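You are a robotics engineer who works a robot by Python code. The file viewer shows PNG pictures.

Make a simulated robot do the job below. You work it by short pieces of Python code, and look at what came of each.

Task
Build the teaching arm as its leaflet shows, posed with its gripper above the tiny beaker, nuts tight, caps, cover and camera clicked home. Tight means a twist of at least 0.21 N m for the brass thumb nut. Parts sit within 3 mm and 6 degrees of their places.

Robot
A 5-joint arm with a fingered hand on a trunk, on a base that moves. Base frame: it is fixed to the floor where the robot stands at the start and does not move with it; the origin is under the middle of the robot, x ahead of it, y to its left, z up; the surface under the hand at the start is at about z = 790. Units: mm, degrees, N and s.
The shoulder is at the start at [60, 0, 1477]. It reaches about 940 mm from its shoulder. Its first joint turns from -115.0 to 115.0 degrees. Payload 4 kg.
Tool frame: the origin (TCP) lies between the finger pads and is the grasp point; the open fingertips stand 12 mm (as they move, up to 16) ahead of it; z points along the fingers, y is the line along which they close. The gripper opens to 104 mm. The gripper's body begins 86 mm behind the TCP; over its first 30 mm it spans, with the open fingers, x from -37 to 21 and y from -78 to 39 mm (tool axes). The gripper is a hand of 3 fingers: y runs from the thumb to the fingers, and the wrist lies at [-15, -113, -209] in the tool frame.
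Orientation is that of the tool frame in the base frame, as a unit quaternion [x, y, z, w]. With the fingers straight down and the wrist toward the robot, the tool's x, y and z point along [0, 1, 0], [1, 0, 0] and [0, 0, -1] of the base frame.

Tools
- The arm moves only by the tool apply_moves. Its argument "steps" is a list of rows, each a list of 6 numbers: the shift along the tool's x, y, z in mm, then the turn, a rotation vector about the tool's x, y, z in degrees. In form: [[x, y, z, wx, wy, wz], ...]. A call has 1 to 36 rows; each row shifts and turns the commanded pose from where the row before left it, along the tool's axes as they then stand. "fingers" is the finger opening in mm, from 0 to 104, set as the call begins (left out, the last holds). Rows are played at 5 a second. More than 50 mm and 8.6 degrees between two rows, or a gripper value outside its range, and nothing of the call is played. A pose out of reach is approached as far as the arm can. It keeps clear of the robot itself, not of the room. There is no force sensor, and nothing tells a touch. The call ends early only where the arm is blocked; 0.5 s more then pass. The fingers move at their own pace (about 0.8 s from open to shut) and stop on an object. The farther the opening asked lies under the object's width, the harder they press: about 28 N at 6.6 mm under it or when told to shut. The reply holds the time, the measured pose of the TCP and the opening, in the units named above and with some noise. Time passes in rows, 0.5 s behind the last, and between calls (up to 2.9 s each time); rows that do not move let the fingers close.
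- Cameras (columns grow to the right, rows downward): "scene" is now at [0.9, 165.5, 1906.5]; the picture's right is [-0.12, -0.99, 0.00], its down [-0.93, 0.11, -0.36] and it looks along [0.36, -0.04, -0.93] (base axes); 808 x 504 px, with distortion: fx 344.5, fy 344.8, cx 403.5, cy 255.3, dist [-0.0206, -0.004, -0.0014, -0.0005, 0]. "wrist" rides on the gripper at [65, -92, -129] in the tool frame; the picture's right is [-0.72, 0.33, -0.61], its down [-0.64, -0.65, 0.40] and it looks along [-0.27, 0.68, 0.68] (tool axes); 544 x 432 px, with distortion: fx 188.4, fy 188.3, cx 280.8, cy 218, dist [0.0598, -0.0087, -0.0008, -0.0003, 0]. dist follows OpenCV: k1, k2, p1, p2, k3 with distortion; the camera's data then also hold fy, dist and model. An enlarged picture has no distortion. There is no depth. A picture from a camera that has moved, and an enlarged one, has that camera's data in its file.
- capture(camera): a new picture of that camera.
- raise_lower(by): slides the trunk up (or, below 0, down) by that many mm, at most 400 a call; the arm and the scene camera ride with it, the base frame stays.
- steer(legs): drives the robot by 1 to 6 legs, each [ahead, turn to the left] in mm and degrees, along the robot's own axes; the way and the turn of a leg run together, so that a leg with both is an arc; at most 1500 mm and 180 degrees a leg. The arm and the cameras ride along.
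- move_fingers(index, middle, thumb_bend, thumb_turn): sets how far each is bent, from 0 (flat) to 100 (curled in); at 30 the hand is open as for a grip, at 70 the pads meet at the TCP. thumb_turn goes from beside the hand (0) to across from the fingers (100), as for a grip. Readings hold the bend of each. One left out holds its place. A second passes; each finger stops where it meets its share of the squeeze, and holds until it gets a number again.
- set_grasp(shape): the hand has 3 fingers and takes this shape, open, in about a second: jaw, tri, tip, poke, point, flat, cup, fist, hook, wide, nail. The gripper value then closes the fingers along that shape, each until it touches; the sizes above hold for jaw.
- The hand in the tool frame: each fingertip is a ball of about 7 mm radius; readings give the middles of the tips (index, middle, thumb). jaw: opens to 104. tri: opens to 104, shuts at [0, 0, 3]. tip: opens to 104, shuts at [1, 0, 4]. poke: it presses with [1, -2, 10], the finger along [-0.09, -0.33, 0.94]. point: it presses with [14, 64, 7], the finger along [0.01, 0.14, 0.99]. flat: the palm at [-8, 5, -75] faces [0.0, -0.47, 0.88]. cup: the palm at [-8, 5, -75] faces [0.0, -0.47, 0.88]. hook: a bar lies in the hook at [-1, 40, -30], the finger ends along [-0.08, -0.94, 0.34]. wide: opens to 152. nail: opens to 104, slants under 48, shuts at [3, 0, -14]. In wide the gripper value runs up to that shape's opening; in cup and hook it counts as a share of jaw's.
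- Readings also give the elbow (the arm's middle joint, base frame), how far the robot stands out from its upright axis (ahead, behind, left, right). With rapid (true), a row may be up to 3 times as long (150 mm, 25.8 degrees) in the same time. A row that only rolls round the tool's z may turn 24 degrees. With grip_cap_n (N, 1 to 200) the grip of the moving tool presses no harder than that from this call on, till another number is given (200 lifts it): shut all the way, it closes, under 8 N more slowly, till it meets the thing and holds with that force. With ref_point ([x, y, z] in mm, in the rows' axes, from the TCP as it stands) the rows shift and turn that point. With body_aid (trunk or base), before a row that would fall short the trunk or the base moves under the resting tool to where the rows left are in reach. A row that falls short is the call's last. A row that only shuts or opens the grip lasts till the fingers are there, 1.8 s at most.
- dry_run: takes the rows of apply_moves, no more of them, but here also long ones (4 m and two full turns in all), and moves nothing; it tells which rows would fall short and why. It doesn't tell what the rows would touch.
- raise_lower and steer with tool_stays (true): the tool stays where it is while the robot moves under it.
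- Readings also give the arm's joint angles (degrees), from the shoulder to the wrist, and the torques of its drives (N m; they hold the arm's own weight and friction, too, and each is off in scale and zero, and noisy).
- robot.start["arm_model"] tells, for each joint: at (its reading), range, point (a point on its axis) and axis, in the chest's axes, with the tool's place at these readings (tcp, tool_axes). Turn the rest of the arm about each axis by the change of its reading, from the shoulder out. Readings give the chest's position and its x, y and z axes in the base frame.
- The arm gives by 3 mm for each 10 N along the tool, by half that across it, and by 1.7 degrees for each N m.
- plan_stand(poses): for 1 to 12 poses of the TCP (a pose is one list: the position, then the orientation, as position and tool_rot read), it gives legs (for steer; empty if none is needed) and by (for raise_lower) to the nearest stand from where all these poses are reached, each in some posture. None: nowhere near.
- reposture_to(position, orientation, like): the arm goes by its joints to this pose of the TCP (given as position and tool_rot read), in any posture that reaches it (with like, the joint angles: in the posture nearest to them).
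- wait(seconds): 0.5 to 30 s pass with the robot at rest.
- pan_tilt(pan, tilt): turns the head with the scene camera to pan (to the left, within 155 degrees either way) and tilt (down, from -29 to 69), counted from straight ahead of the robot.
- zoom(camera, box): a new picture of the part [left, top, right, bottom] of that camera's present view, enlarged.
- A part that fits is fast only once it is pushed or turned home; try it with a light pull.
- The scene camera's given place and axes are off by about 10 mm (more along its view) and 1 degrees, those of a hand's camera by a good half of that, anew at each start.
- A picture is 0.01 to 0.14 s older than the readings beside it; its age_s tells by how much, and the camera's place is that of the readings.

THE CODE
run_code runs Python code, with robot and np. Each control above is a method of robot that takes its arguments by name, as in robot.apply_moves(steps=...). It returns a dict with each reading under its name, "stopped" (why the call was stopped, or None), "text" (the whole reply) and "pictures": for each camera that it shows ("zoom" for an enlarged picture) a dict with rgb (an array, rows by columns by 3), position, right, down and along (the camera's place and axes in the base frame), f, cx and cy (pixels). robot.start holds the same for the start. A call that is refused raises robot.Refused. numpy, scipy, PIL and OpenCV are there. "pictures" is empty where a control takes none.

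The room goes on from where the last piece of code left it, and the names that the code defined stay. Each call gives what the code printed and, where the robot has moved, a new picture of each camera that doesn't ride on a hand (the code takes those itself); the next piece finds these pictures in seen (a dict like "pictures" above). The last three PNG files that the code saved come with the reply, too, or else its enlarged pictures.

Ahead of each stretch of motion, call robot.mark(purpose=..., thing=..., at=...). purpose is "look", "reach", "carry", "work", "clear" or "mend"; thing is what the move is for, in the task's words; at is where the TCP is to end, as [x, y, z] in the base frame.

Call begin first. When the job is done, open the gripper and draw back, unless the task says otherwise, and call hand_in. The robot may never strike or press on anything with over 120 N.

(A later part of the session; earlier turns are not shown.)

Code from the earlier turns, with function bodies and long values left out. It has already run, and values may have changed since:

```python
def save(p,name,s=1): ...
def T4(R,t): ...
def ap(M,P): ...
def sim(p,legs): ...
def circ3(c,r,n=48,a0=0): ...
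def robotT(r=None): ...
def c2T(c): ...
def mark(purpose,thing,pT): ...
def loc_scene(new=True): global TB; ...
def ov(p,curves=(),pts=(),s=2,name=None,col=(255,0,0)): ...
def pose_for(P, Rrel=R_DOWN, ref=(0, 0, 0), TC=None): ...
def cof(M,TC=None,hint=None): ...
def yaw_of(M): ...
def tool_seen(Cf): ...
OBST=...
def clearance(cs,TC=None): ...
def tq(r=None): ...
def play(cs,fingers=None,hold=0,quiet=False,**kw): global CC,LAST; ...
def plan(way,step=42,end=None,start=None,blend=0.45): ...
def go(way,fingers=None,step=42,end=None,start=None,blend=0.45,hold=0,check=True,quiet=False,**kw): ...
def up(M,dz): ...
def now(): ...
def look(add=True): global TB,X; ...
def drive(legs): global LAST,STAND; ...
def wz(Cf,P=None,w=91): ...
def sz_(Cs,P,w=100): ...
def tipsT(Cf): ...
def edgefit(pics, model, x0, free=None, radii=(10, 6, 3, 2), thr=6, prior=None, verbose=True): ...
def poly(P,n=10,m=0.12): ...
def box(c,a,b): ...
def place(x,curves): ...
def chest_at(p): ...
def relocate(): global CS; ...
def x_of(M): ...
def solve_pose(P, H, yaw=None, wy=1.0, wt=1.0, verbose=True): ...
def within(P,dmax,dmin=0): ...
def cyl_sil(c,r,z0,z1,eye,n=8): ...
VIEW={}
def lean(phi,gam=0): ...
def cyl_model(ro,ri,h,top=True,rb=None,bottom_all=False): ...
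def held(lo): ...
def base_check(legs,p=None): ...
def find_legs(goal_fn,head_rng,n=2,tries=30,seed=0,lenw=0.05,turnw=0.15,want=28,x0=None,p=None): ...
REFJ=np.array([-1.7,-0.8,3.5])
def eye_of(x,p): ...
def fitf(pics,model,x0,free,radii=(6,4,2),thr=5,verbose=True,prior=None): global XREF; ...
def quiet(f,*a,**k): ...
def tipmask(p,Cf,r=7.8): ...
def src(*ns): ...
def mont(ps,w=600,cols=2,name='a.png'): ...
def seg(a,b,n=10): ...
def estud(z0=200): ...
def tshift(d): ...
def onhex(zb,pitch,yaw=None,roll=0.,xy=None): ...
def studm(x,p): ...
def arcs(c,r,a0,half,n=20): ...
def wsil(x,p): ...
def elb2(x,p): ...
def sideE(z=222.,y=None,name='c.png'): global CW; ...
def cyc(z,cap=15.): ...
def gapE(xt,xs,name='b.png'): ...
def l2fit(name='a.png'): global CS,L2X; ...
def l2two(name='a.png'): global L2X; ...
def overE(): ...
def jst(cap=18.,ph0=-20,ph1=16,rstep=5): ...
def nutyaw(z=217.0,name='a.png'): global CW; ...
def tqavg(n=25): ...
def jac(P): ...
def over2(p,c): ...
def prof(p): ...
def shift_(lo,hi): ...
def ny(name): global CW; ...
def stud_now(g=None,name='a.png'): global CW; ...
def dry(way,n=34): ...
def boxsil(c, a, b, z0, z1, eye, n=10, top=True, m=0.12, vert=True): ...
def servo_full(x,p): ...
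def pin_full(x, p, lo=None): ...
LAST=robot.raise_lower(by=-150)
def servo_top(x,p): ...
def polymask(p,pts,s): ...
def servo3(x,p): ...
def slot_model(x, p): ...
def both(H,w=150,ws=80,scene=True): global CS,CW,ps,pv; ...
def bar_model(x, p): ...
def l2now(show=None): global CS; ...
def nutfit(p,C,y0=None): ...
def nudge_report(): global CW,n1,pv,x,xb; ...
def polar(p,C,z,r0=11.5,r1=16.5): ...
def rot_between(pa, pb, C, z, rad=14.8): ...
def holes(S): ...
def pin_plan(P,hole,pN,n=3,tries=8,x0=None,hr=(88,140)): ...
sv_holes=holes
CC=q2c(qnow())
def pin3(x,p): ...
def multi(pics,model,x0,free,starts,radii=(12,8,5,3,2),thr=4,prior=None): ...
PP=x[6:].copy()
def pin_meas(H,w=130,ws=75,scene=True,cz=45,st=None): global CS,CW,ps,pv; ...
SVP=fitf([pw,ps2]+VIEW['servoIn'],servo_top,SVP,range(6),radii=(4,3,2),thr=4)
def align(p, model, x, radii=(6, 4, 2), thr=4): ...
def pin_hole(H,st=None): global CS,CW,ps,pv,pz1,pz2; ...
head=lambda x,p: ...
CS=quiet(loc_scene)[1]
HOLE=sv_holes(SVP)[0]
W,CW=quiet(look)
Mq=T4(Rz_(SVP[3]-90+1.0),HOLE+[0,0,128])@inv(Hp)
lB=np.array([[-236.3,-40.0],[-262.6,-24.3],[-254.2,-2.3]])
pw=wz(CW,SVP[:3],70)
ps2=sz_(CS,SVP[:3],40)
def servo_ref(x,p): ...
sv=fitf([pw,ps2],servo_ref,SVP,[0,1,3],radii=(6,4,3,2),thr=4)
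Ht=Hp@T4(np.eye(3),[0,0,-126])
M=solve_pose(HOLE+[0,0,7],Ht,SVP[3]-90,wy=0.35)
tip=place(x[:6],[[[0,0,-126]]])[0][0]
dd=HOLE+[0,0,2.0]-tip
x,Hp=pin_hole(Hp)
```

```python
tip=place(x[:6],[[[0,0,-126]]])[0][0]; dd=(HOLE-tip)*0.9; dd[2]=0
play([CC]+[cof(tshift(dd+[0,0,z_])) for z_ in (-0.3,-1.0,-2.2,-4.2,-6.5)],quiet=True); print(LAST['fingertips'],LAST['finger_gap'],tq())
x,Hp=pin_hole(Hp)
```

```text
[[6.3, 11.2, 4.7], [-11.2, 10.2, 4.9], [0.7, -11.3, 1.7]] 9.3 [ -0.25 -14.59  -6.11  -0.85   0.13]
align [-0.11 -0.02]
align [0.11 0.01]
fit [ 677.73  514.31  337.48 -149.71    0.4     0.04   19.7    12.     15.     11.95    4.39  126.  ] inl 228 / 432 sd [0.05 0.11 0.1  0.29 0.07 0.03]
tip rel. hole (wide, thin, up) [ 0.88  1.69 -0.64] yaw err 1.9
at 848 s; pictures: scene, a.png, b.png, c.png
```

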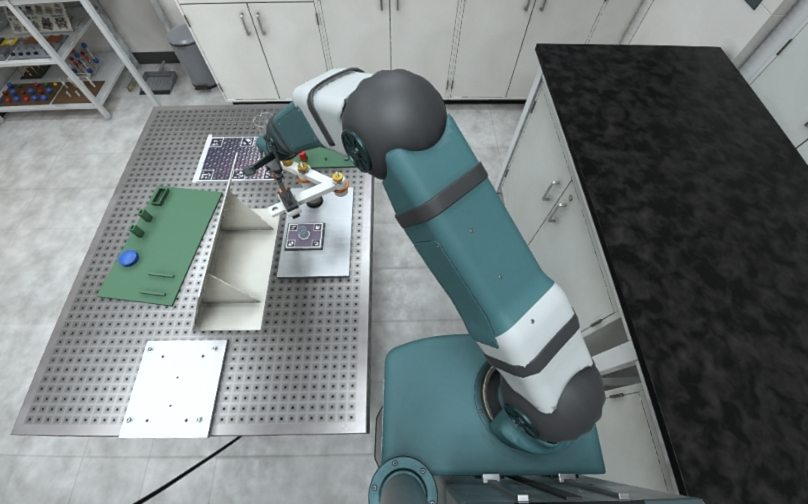

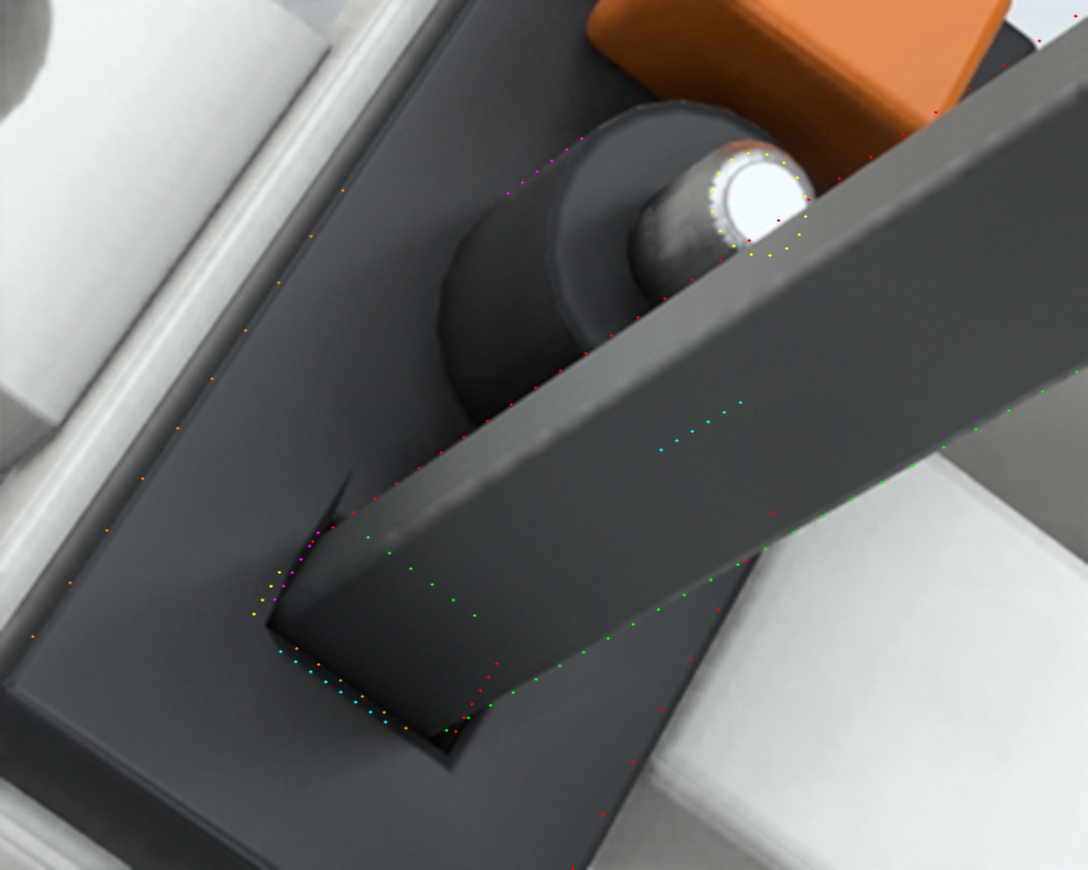

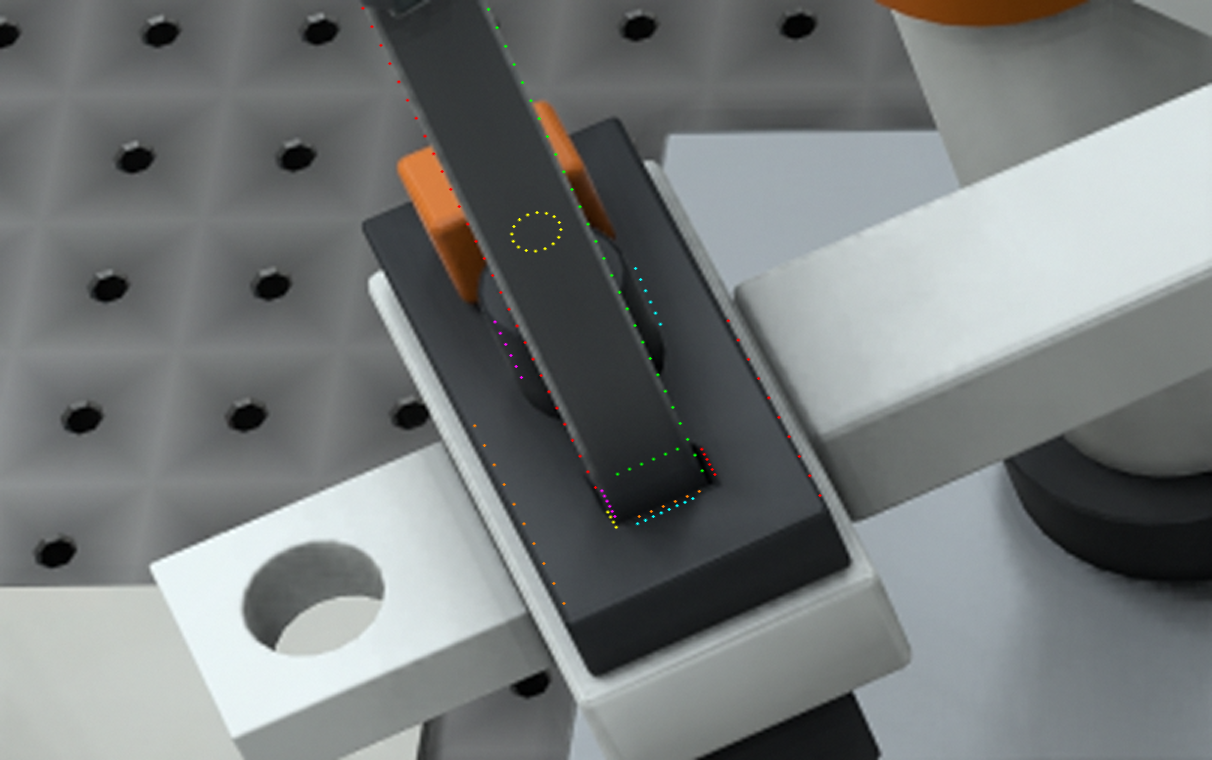

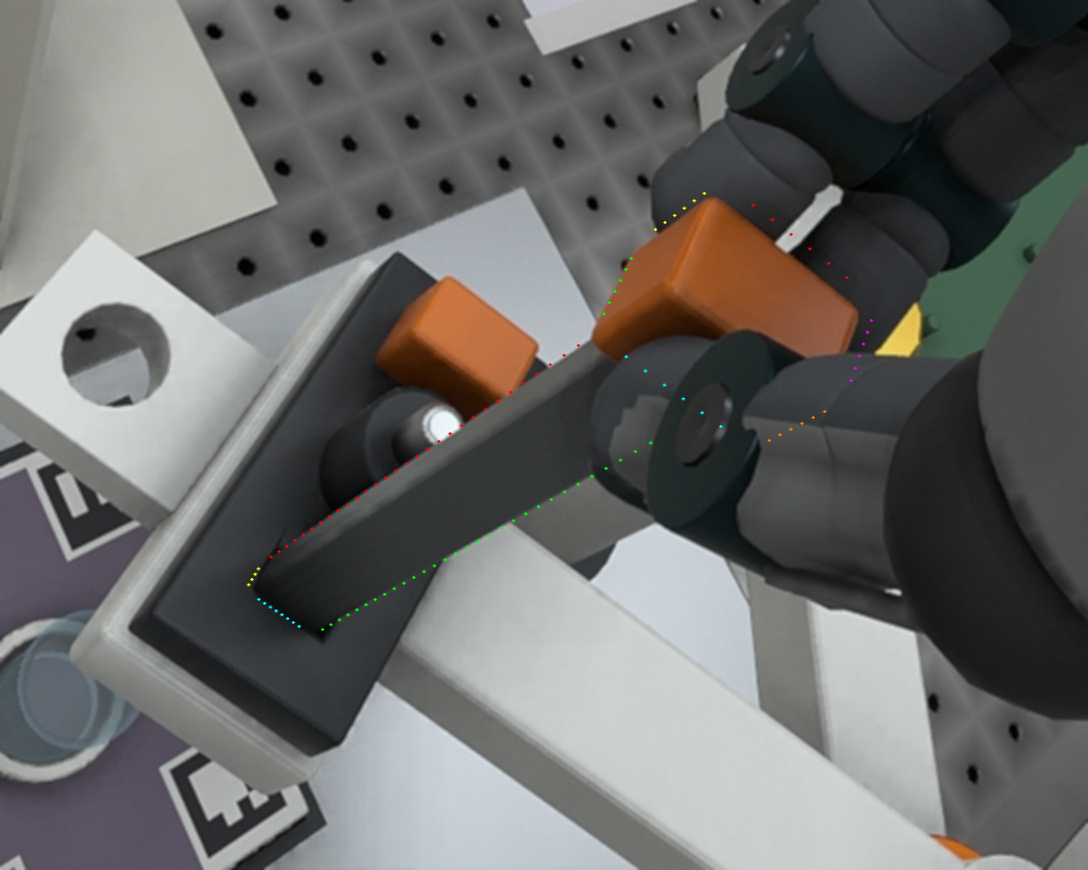

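```python
tp=tipsT(CW); print(tp); dz=246.0-tp[:2,2].min()
t0=tq().copy(); mark('carry','finger pin 2',now()[:3,3]+[0,0,dz])
go([tshift([0.3,0.4,-20]),tshift([0.4,0.7,dz])],step=14,start=6,end=6,quiet=True,check=False)
J=jac(now()[:3,3]); F=np.linalg.lstsq(J[:3,:3],(tq()-t0)[:3],rcond=None)[0]; print('force',F,LAST['fingertips'],LAST['finger_gap'])
W,CW=quiet(look,False); print(tipsT(CW)); pv=wz(CW,HOLE+[0,0,25],120); save(pv,'a.png',2)
```

```text
[[665.44 523.07 324.6 ]
 [680.67 531.44 322.3 ]
 [682.36 507.01 326.08]]
force [ 1.4  -1.3   1.56] [[6.3, 11.2, 4.7], [-11.2, 10.2, 4.9], [0.8, -12.8, 3.0]] 9.4
[[665.05 524.01 249.44]
 [680.28 532.38 247.14]
 [682.52 506.58 249.61]]
at 849 s; pictures: scene, a.png
```

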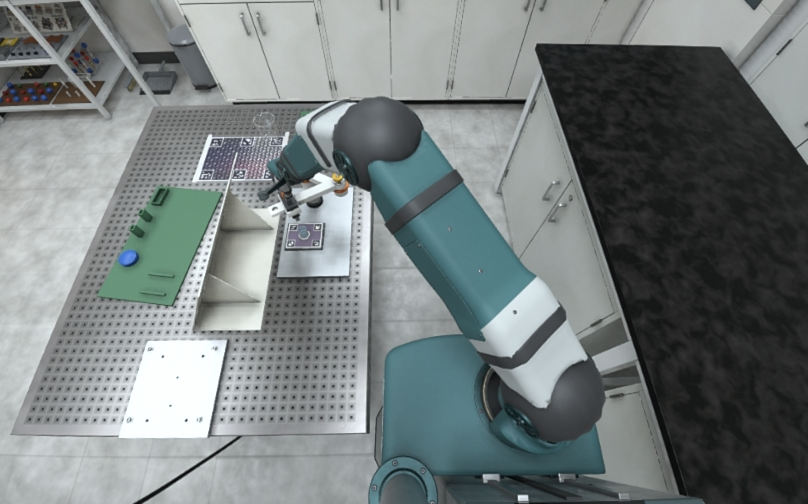

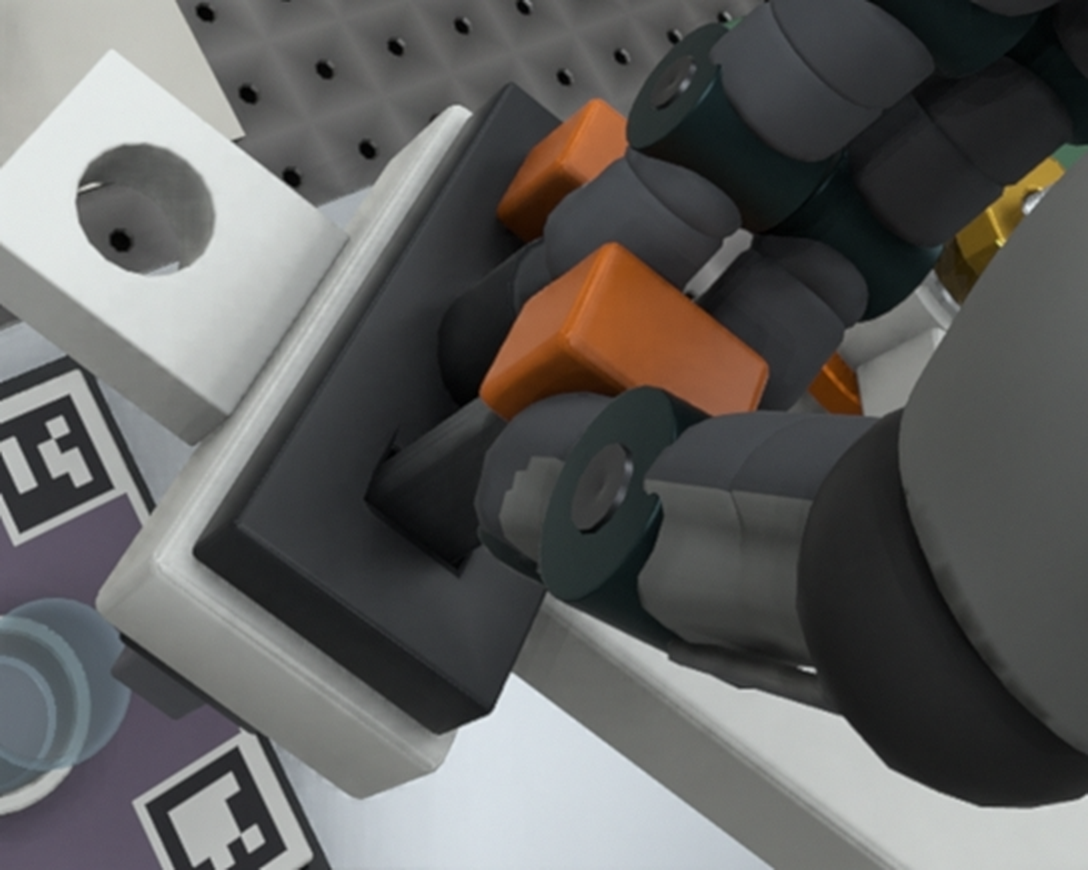

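```python
mark('clear','finger pin 2',now()[:3,3]+[0,0,65])
play([CC,CC]+[cof(tshift([0,0,z_])) for z_ in (6,25,50,65)],fingers=46)
W,CW=quiet(look); CS=quiet(loc_scene)[1]; x0=np.r_[HOLE+[0,0,16],SVP[3]-90,0,0,PP]
pv=wz(CW,SVP[:3]+[0,0,-10],110); pv['mask']=tipmask(pv,CW); ps=sz_(CS,HOLE+[0,0,-40],80)
x=fitf([pv,ps],head,x0,range(4),radii=(10,6,4,2),thr=4); ov(pv,head(x,pv),name='a.png'); ov(ps,head(x,ps),s=1.5,name='b.png'); print(x[:3]-HOLE)
VIEW['camB']=[sz_(CS,[627.4,862.5,35],26)]; VIEW['mainB']=[sz_(CS,[686.25,670.4,190],26)]; VIEW['elbB']=[sz_(CS,[799.3,606,217],26)]
mont(VIEW['camB']+VIEW['S_cam']+VIEW['mainB']+VIEW['elbB'],w=750,name='c.png')
```

```text
t 851.7 rows 5 gap 44.6 dq [-0.08 -0.15  0.59  0.08 -0.14] tq [ -0.54 -14.63  -5.71  -0.67   0.12] tips [[4.6, 30.5, 4.0], [-10.5, 29.3, 4.9], [0.1, -30.9, 3.1]]
fit [ 677.85  515.52  228.94 -150.72    0.      0.     19.7    12.     15.     11.95    4.39  126.  ] inl 77 / 96 sd [0.04 0.08 0.14 0.42]
[-0.37 -0.   16.81]
at 852 s; pictures: scene, a.png, b.png, c.png
```

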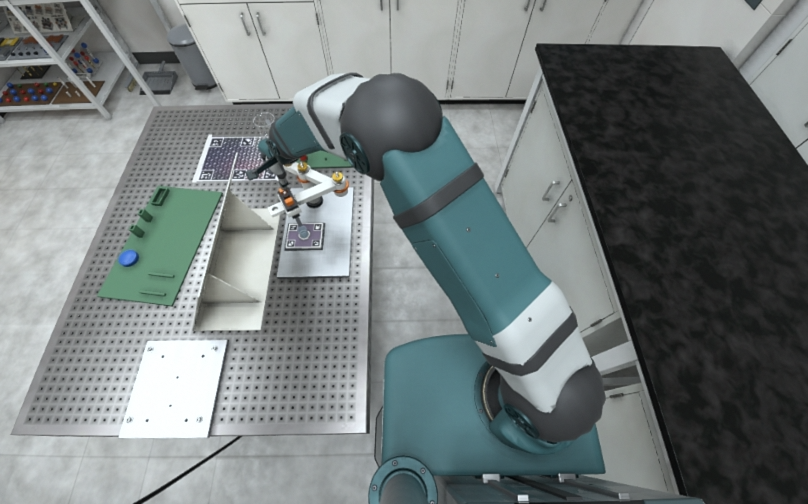

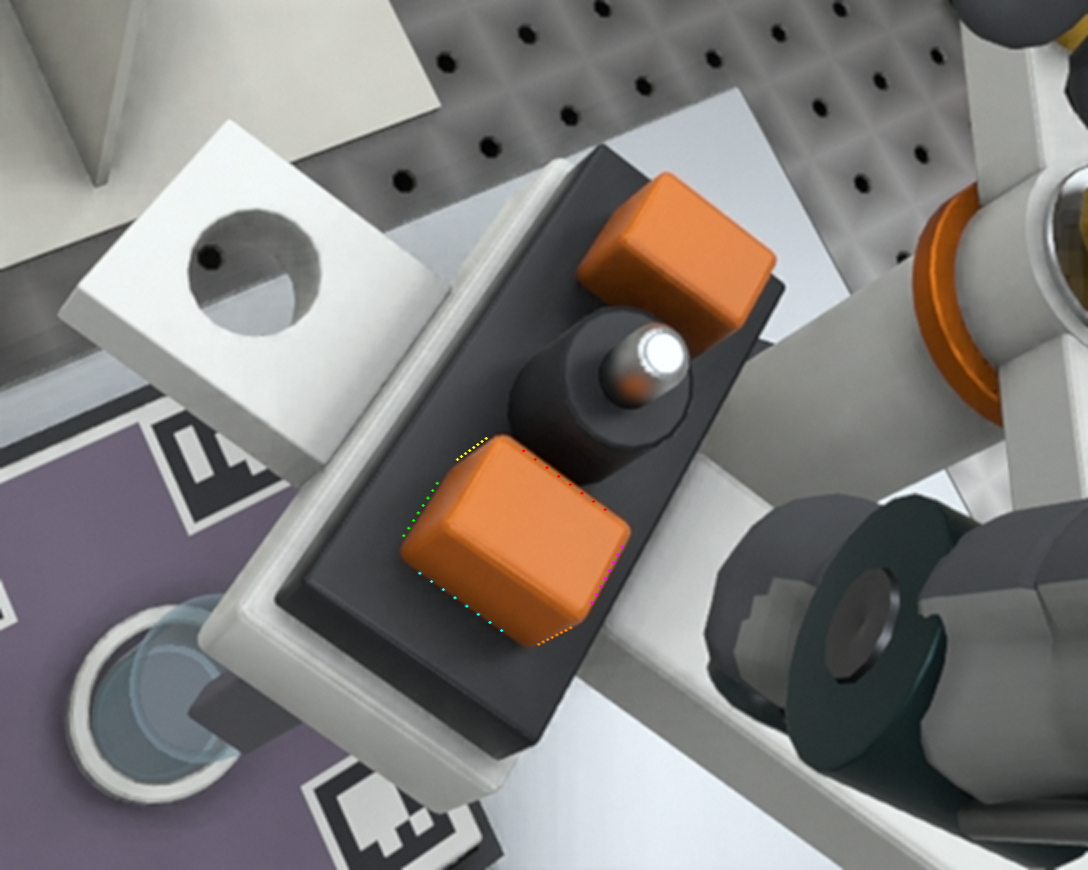

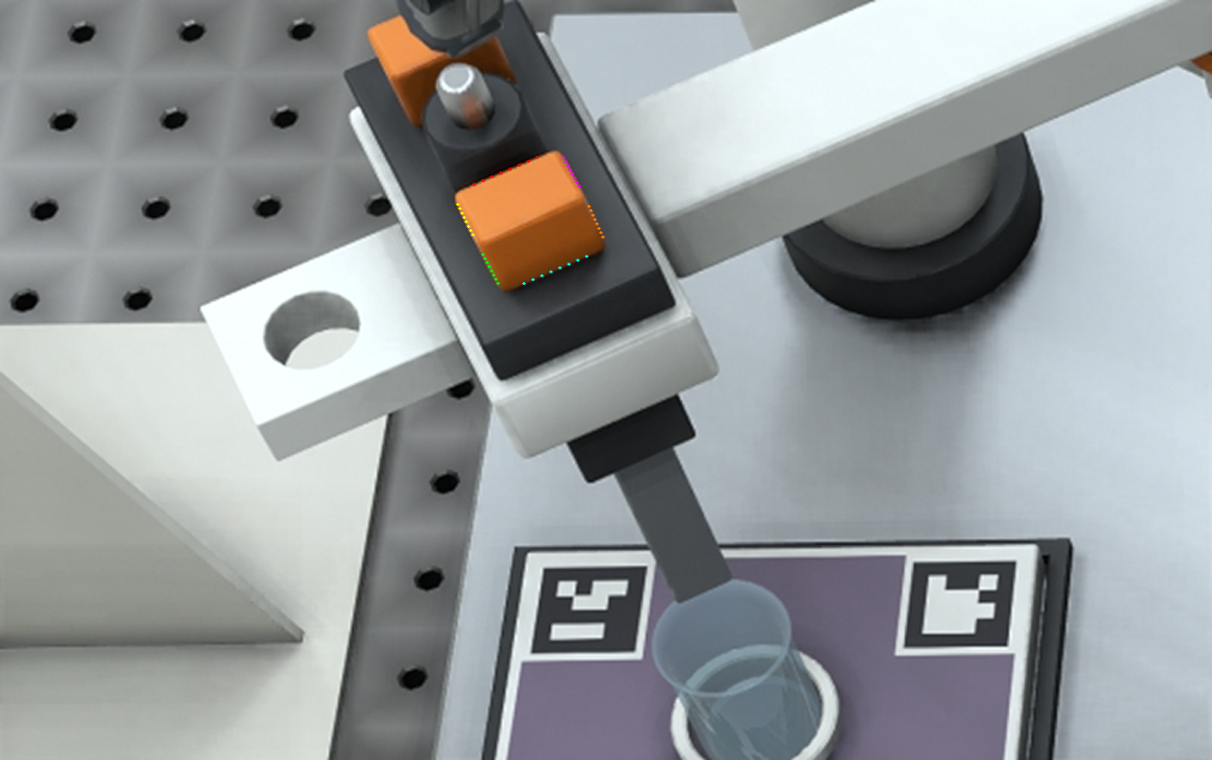

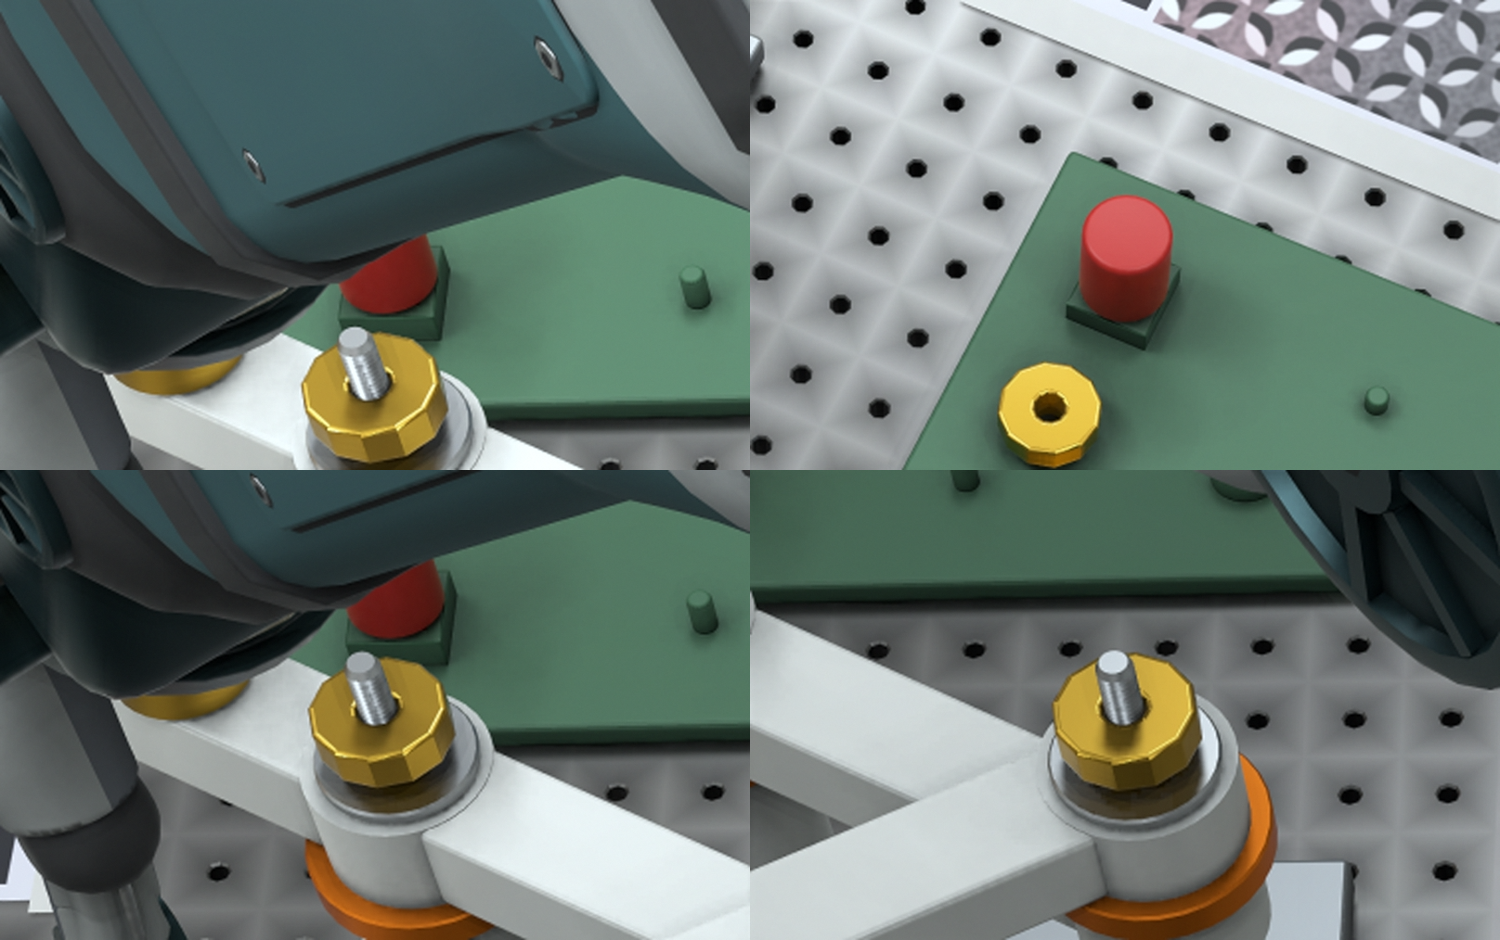

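```python
pb1=sz_(CS,[669.3,530.5,45],30); pb2=VIEW['pre10'][2]; pb3=VIEW['slot'][3]
rim=lambda x: [circ3(x[:3],x[3],48)]
xb=edgefit([pb1,pb2],rim,[669.3,530.5,60,14.5],radii=(10,6,4,2),thr=3)
mont([ov(p,rim(xb)) for p in (pb1,pb2)],w=750,name='a.png')
pt1=wz(CW,[631.5,513.8,192],60); pt2=sz_(CS,[631.5,513.8,192],30)
xt=edgefit([pt1,pt2]+VIEW['servoIn'],lambda x:[circ3(x[:3],x[3],40)],[631.5,513.8,192.2,8.6],radii=(10,6,4,2),thr=4); TAB=xt[:3].copy()
mont([ov(p,[circ3(xt[:3],xt[3],40)]) for p in (pt1,pt2)],w=750,name='b.png')
nutfit(VIEW['mainB'][0],[686.25,670.4,189.7]); nutfit(VIEW['elbB'][0],[799.3,606,217])
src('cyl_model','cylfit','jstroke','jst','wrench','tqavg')
```

```text
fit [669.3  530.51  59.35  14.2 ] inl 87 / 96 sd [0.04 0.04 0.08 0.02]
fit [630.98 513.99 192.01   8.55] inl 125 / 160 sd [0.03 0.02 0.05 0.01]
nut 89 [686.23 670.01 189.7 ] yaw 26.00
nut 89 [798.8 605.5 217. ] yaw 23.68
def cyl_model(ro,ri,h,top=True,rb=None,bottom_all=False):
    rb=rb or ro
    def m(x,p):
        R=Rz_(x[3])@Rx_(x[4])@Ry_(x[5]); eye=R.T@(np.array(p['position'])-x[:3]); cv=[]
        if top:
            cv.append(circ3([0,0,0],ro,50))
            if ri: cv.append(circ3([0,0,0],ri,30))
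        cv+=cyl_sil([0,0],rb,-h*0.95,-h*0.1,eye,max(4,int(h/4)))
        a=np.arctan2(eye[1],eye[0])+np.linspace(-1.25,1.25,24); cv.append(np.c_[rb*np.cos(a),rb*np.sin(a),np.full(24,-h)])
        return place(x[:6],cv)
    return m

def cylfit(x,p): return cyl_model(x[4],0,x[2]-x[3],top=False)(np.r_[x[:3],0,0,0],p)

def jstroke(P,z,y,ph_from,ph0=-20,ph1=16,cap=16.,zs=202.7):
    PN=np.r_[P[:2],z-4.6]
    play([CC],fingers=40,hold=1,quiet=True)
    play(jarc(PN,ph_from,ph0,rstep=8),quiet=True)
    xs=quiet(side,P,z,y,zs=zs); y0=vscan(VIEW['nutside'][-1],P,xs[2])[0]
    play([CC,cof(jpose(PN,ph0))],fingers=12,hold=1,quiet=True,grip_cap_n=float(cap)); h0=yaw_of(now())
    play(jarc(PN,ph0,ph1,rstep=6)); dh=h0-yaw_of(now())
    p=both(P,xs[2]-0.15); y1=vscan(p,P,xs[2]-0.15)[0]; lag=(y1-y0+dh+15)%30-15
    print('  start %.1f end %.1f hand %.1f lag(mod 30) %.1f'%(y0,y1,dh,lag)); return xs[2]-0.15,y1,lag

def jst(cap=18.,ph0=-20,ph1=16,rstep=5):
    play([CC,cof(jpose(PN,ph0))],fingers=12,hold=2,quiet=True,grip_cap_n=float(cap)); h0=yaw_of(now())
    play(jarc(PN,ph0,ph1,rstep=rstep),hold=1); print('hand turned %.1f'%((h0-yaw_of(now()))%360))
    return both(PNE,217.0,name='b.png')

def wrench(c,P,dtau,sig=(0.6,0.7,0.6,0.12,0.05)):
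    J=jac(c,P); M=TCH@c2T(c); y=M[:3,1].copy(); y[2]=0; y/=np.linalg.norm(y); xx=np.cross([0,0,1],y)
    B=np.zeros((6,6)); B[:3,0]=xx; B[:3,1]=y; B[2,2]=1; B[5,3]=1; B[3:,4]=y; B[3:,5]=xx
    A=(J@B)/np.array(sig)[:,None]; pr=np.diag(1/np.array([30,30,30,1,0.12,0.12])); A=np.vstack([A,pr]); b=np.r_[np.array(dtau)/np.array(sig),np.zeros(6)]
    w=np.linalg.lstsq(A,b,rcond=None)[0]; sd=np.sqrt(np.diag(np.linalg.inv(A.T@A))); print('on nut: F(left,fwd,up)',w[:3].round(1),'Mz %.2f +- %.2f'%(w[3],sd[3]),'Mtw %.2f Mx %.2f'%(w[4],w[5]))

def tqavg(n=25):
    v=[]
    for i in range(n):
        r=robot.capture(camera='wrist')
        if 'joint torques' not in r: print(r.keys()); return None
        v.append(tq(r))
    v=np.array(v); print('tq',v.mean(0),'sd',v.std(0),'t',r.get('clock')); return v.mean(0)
at 852 s; pictures: a.png, b.png
```

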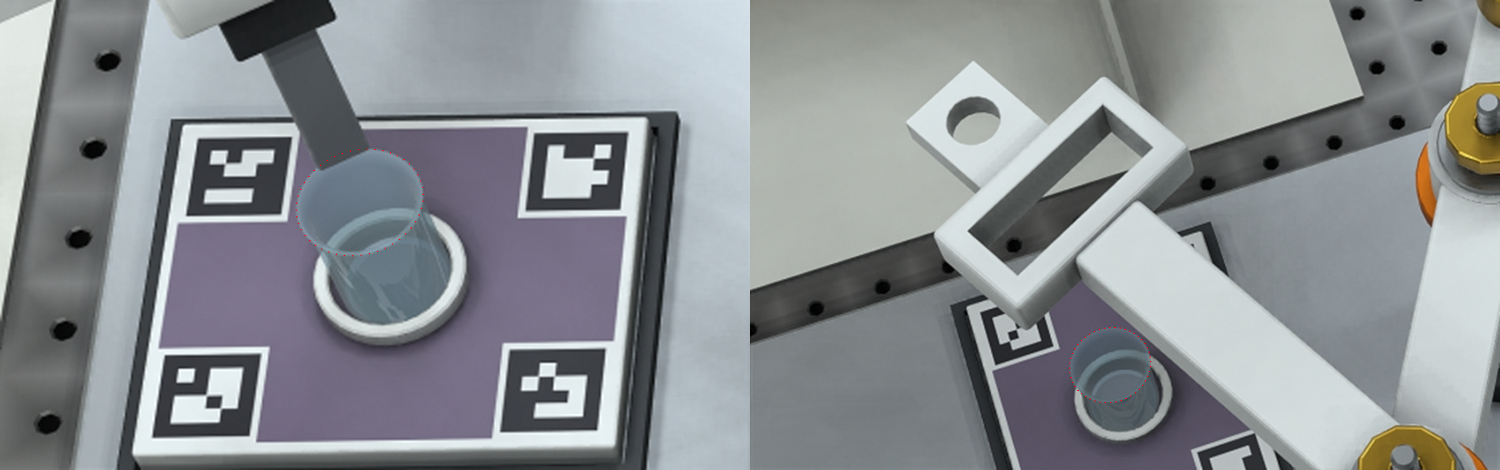

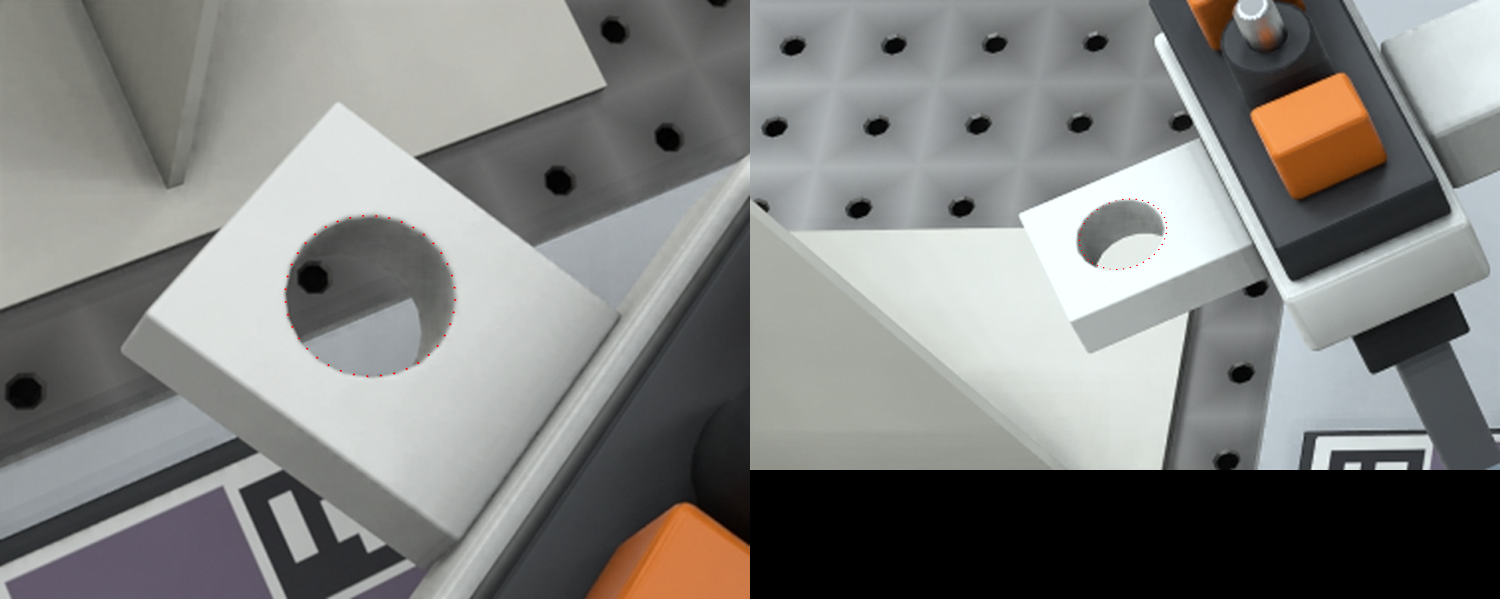

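```python
CAM=np.array([627.4,862.5,48.5]); Gc=CAM-[0,0,8.5]
g=np.array([(a,b,c) for a in (-21,21) for b in (-10,0,10) for c in (16,0,-60,-110)]); OBST['servo']=np.vstack([OBST['servo'],place(SVP[:6],[g])[0]])
lC=find_legs(within(CAM,705),(100,125),n=2,want=23,tries=6,x0=[[250,0],[130,25]]); pC=sim(robotT(),lC)[-1]; TC=chest_at(pC)
for Q in (Gc,TAB+[0,0,22]):
    Mx=pose_for(Q,lean(10,-0.9),REFJ,TC); c=cof(Mx,TC); print(c,np.hypot(c[1],c[2]),yaw_of(Mx),clearance([c],TC))
print(np.array([(chest_at(q_)@c2T(CC))[:3,3] for q_ in sim(robotT(),[[a/3,t/3] for a,t in lC for _ in range(3)])]).round())
```

```text
legs [[181.5, -1.4], [175.5, 16.3]] ({'leg': 23, 'column': 132, 'bench': 33}, array([1130.8 ,  296.78,  103.29])) miss [0.06 0.  ]
[  28.79  580.53 -289.89  140.98   16.01] 648.8859451187432 119.35640574408778 {'post': (62, 'cam'), 'bigbeaker': (113, 'palm'), 'link1': (20, 'cam'), 'link2': (116, 'fore')}
[  56.    386.65 -115.89  140.98   16.01] 403.6409793045458 146.5588469938907 {'leaflet': (67, 'palm'), 'link2': (59, 'palm'), 'servo': (31, 'palm')}
[[682. 585. 316.]
 [689. 649. 316.]
 [697. 713. 316.]
 [643. 726. 316.]
 [589. 734. 316.]
 [534. 737. 316.]]
at 852 s; pictures: none, as the robot has not moved
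```

```python
pwt=sz_(CS,[643,695,190],40); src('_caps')
wm_=cyl_model(15.8,0,22)
xw=fitf([VIEW['pre10'][1],VIEW['slot'][3]][:1],lambda x,p: wm_(x,p),np.r_[642.8,695.1,197,0,0,0],[0,1],radii=(14,10,6,3)); 
g=np.array([(a,b,c) for a in np.arange(-76,131,8) for b in (-14,0,14) for c in (152,163,175)]); L1P=place(np.r_[686.25,670.4,0,-29.6,0,0],[g])[0]
OBST['link1']=np.vstack([L1P]+[circ3([642.8,695.1,z_],17,16) for z_ in (178,188,199)])
for ph in (-15,-5,0,5,10,15,20,25):
    Mx=pose_for(Gc,lean(ph,-0.9),REFJ,TC); c=cof(Mx,TC); cs=[cof(up(Mx,dz),TC) for dz in (0,15,30,45,60)]; print(ph,ap(Mx,[65,-92,-129]).round(),clearance(cs,TC))
```

```text
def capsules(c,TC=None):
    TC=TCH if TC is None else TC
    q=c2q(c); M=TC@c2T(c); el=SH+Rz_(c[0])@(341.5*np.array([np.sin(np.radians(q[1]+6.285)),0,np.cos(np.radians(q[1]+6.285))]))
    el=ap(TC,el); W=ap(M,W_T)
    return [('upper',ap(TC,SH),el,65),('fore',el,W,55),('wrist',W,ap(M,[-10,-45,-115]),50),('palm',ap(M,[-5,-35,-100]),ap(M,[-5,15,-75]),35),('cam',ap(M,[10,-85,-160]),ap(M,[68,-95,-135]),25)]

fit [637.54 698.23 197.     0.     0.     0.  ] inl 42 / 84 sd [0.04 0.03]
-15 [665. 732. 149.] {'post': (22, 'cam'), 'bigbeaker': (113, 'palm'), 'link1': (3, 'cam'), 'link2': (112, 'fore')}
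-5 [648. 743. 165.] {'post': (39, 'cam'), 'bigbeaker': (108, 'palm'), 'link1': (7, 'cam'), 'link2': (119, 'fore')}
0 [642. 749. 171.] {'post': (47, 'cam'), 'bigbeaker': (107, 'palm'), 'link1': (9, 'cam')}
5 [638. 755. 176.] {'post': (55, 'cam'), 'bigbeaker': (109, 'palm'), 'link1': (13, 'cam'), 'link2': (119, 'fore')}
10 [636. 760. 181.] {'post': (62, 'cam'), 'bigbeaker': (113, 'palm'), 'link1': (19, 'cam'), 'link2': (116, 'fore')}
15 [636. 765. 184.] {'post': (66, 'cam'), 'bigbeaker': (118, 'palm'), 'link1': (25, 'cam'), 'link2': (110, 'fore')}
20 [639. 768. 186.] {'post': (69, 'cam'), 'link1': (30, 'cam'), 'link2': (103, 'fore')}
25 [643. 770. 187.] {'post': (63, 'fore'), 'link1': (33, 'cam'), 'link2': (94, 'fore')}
at 852 s; pictures: 4407_zoom.png
```

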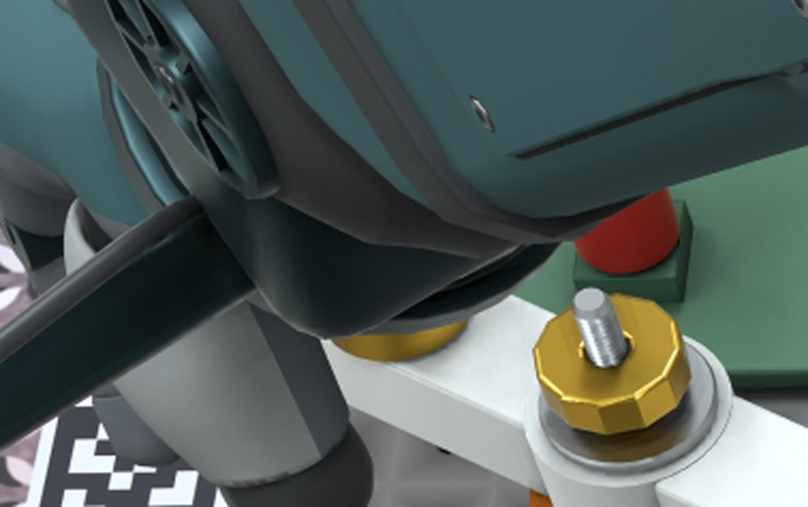

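```python
OBST['link1']=np.vstack([L1P]+[circ3([638,698,z_],17,16) for z_ in (178,188,199)])
mark('reach','red camera',Gc)
drive(lC); quiet(relocate); print(robotT(),now()[:3,3])
cm=cyl_model(13.25,0,30); ps=sz_(CS,CAM-[0,0,15],26); pw=wz(CW,CAM-[0,0,15],40); VIEW['camC']=[ps,pw]
def cam_free(x,p): return cyl_model(x[6],0,x[7])(x[:6],p)
xc=fitf([ps,pw]+VIEW['S_cam'],cam_free,np.r_[CAM,0,0,0,13.25,30],[0,1,2,6,7],radii=(12,8,5,3,2)); mont([ov(p,cam_free(xc,p)) for p in (ps,pw,VIEW['S_cam'][0])],w=750)
```

```text
t 854.6 None {} [1129.84  300.88  103.34]
robot [1129.62  300.52  103.33] res [[ 0.04  0.03  0.03  0.08 -0.31  0.42]
 [ 0.01  0.04 -0.06 -0.81  0.63  0.8 ]]
[1129.62  300.52  103.33] [536.12 738.03 316.09]
Traceback (most recent call last):
  File "code336", line 6, in <module>
    xc=fitf([ps,pw]+VIEW['S_cam'],cam_free,np.r_[CAM,0,0,0,13.25,30],[0,1,2,6,7],radii=(12,8,5,3,2)); mont([ov(p,cam_free(xc,p)) for p in (ps,pw,VIEW['S_cam'][0])],w=750)
  File "code130", line 20, in fitf
    XREF=np.array(x0,float); x=edgefit(pics,model,x0,free=free,radii=radii,thr=thr,verbose=False,prior=prior)
                               ~~~~~~~^^^^^^^^^^^^^^^^^^^^^^^^^^^^^^^^^^^^^^^^^^^^^^^^^^^^^^^^^^^^^^^^^^^^^^^
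  File "code35", line 23, in edgefit
    sol=least_squares(f,x[free],loss='cauchy',f_scale=max(0.5,R/5)); x[free]=sol.x
  File "code35", line 20, in f
    for p,(E,N,ok) in zip(pics,data): out.append((((proj(p,np.vstack(mod(xx,p)))-E)*N).sum(1))[ok])
                                                    ~~~~~~~~~~~~~~~~~~~~~~~~~~~~^~
ValueError: operands could not be broadcast together with shapes (82,2) (88,2)
at 855 s; pictures: scene, 4425_zoom.png, 4426_zoom.png, 4427_zoom.png
```

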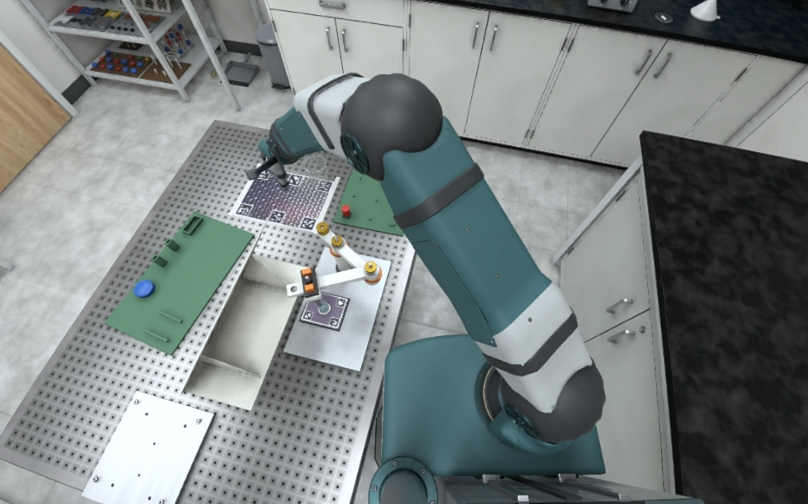

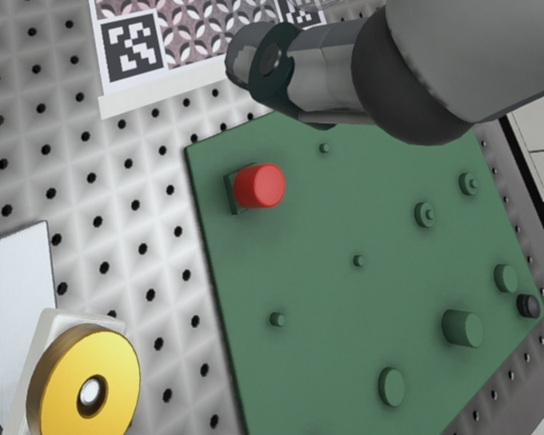

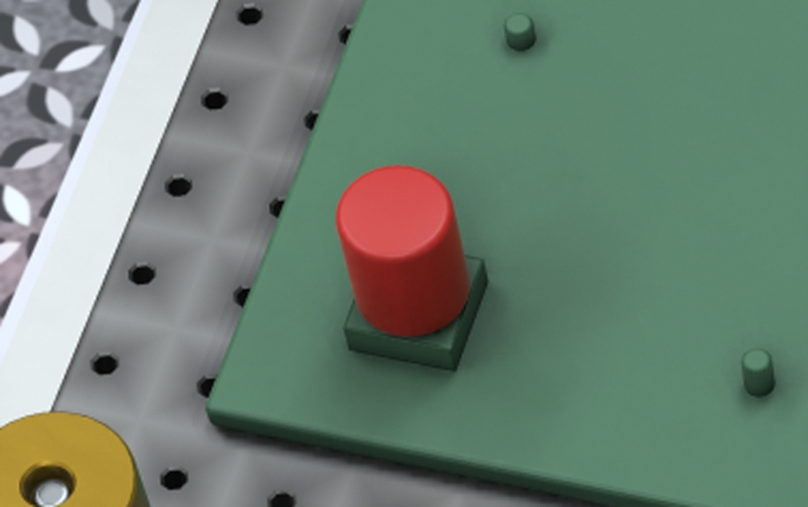

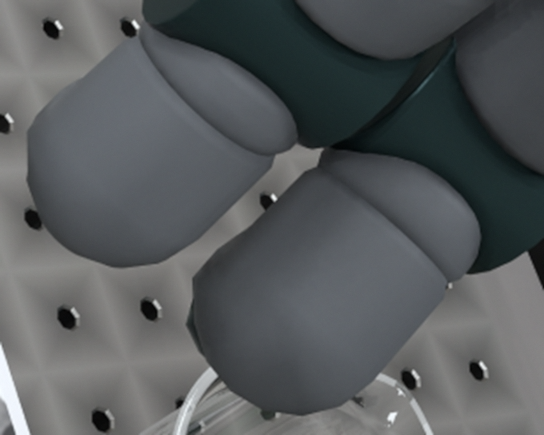

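```python
W,CW=quiet(look,False); pw=wz(CW,CAM-[0,0,15],45); VIEW['camC']=[ps,pw]
def cam_m(x,p):
    # origin: top centre; r, body height, peg radius, peg length
    r,h=x[6:8]; eye=eye_of(x,p); a0=np.arctan2(eye[1],eye[0]); far=a0+np.pi+np.linspace(-1.3,1.3,24); near=a0+np.linspace(-1.25,1.25,24)
    cv=[np.c_[(r-.25)*np.cos(far),(r-.25)*np.sin(far),np.full(24,-.25)],np.c_[(r-.25)*np.cos(near),(r-.25)*np.sin(near),np.full(24,-h+.25)]]+cyl_sil([0,0],r,-h*0.93,-h*0.07,eye,12)
    if len(x)>8:
        rp,lp=x[8:10]; near=a0+np.linspace(-1.0,1.0,14); cv.append(np.c_[rp*np.cos(near),rp*np.sin(near),np.full(14,-h-lp)])
    return place(x[:6],cv)
xc=fitf([ps,pw]+VIEW['S_cam'],cam_m,np.r_[CAM,0,0,0,13.25,30],[0,1,2,6,7],radii=(12,8,5,3,2)); mont([ov(p,cam_m(xc,p)) for p in (ps,pw,VIEW['S_cam'][0])],w=750)
VIEW['capsC']=[sz_(CS,[608.8,1078.8,18],22),wz(CW,[805.4,1101.6,18],30)]
```

```text
fit [627.19 862.75  49.04   0.     0.     0.    12.95  29.92] inl 211 / 216 sd [0.01 0.02 0.05 0.02 0.08]
at 855 s; pictures: a.png
```

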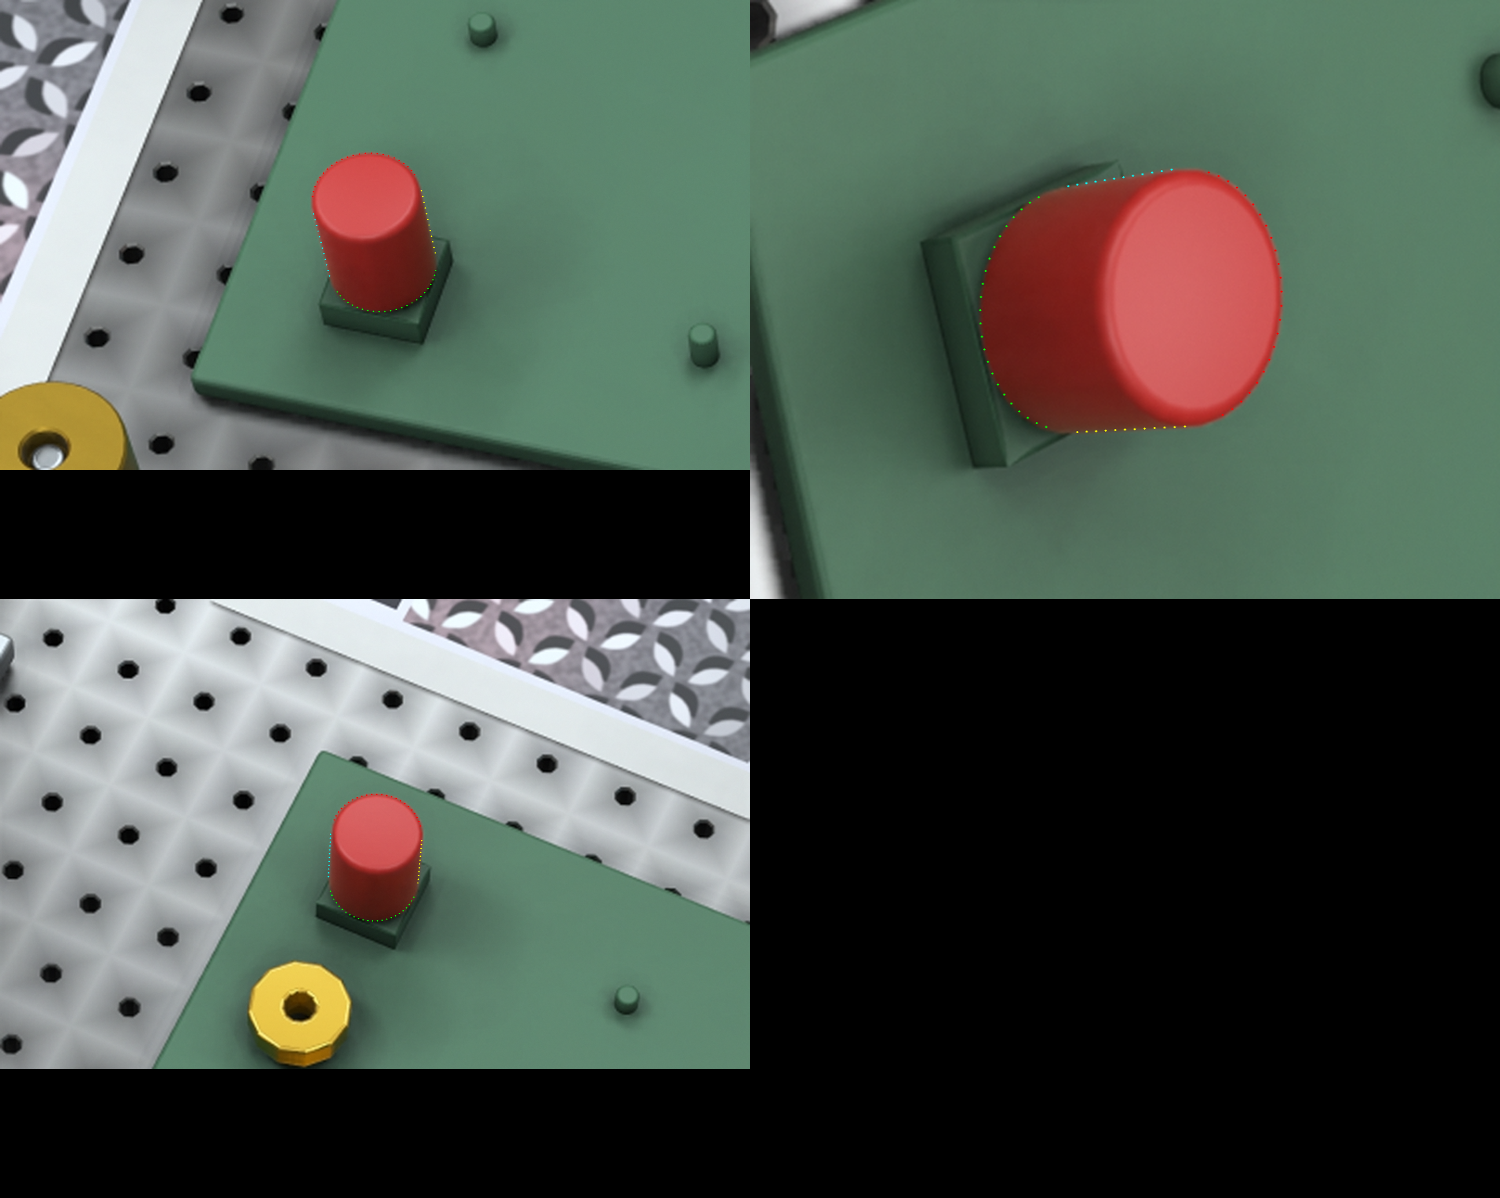

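```python
CAM=xc[:3].copy(); CP=xc[6:8].copy(); Gc=CAM-[0,0,10.5]; REFC=np.array([-1.7,-0.8,3.5])
Mg=pose_for(Gc,lean(15,-0.9),REFC); way=[up(Mg,150),up(Mg,24)]
cs=plan(way,step=46,end=12); print(clearance(cs),len(cs)); play(cs)
W,CW=look(); pv=wz(CW,CAM-[0,0,10],110); pv['mask']=tipmask(pv,CW)
x=fitf([pv]+VIEW['camC'],cam_m,xc,[0,1,2],radii=(6,4,2)); ov(pv,cam_m(x,pv),name='a.png')
print(ap(tool_seen(CW),[65,-92,-129])); CS=quiet(loc_scene)[1]; save(sz_(CS,[635,760,150],110),'b.png',1.5)
```

```text
{'post': (73, 'cam'), 'link1': (29, 'cam')} 10
t 856.8 rows 9 gap 45.0 dq [ 0.05 -0.23  0.94 -0.24 -0.35] tq [  0.09 -16.12  -4.63  -0.89   0.05] tips [[4.6, 30.5, 4.0], [-10.5, 29.3, 4.9], [0.1, -30.9, 3.1]]
grid 121 of 170 rms mm 0.26
shift [-3.17  0.99] score 1.64 cam moved by [-1.25 -0.08  1.37] [ 0.04 -0.04  0.08] span [127.  736.6] [ 711.2 1143. ]
sync shift [ 4.89 -2.22 -2.34] rot [-0.19 -0.64  0.24]
fit [627.16 862.52  49.38   0.     0.     0.    12.95  29.92] inl 196 / 216 sd [0.01 0.03 0.05]
[636.68 764.19 207.11]
at 857 s; pictures: scene, a.png, b.png
```

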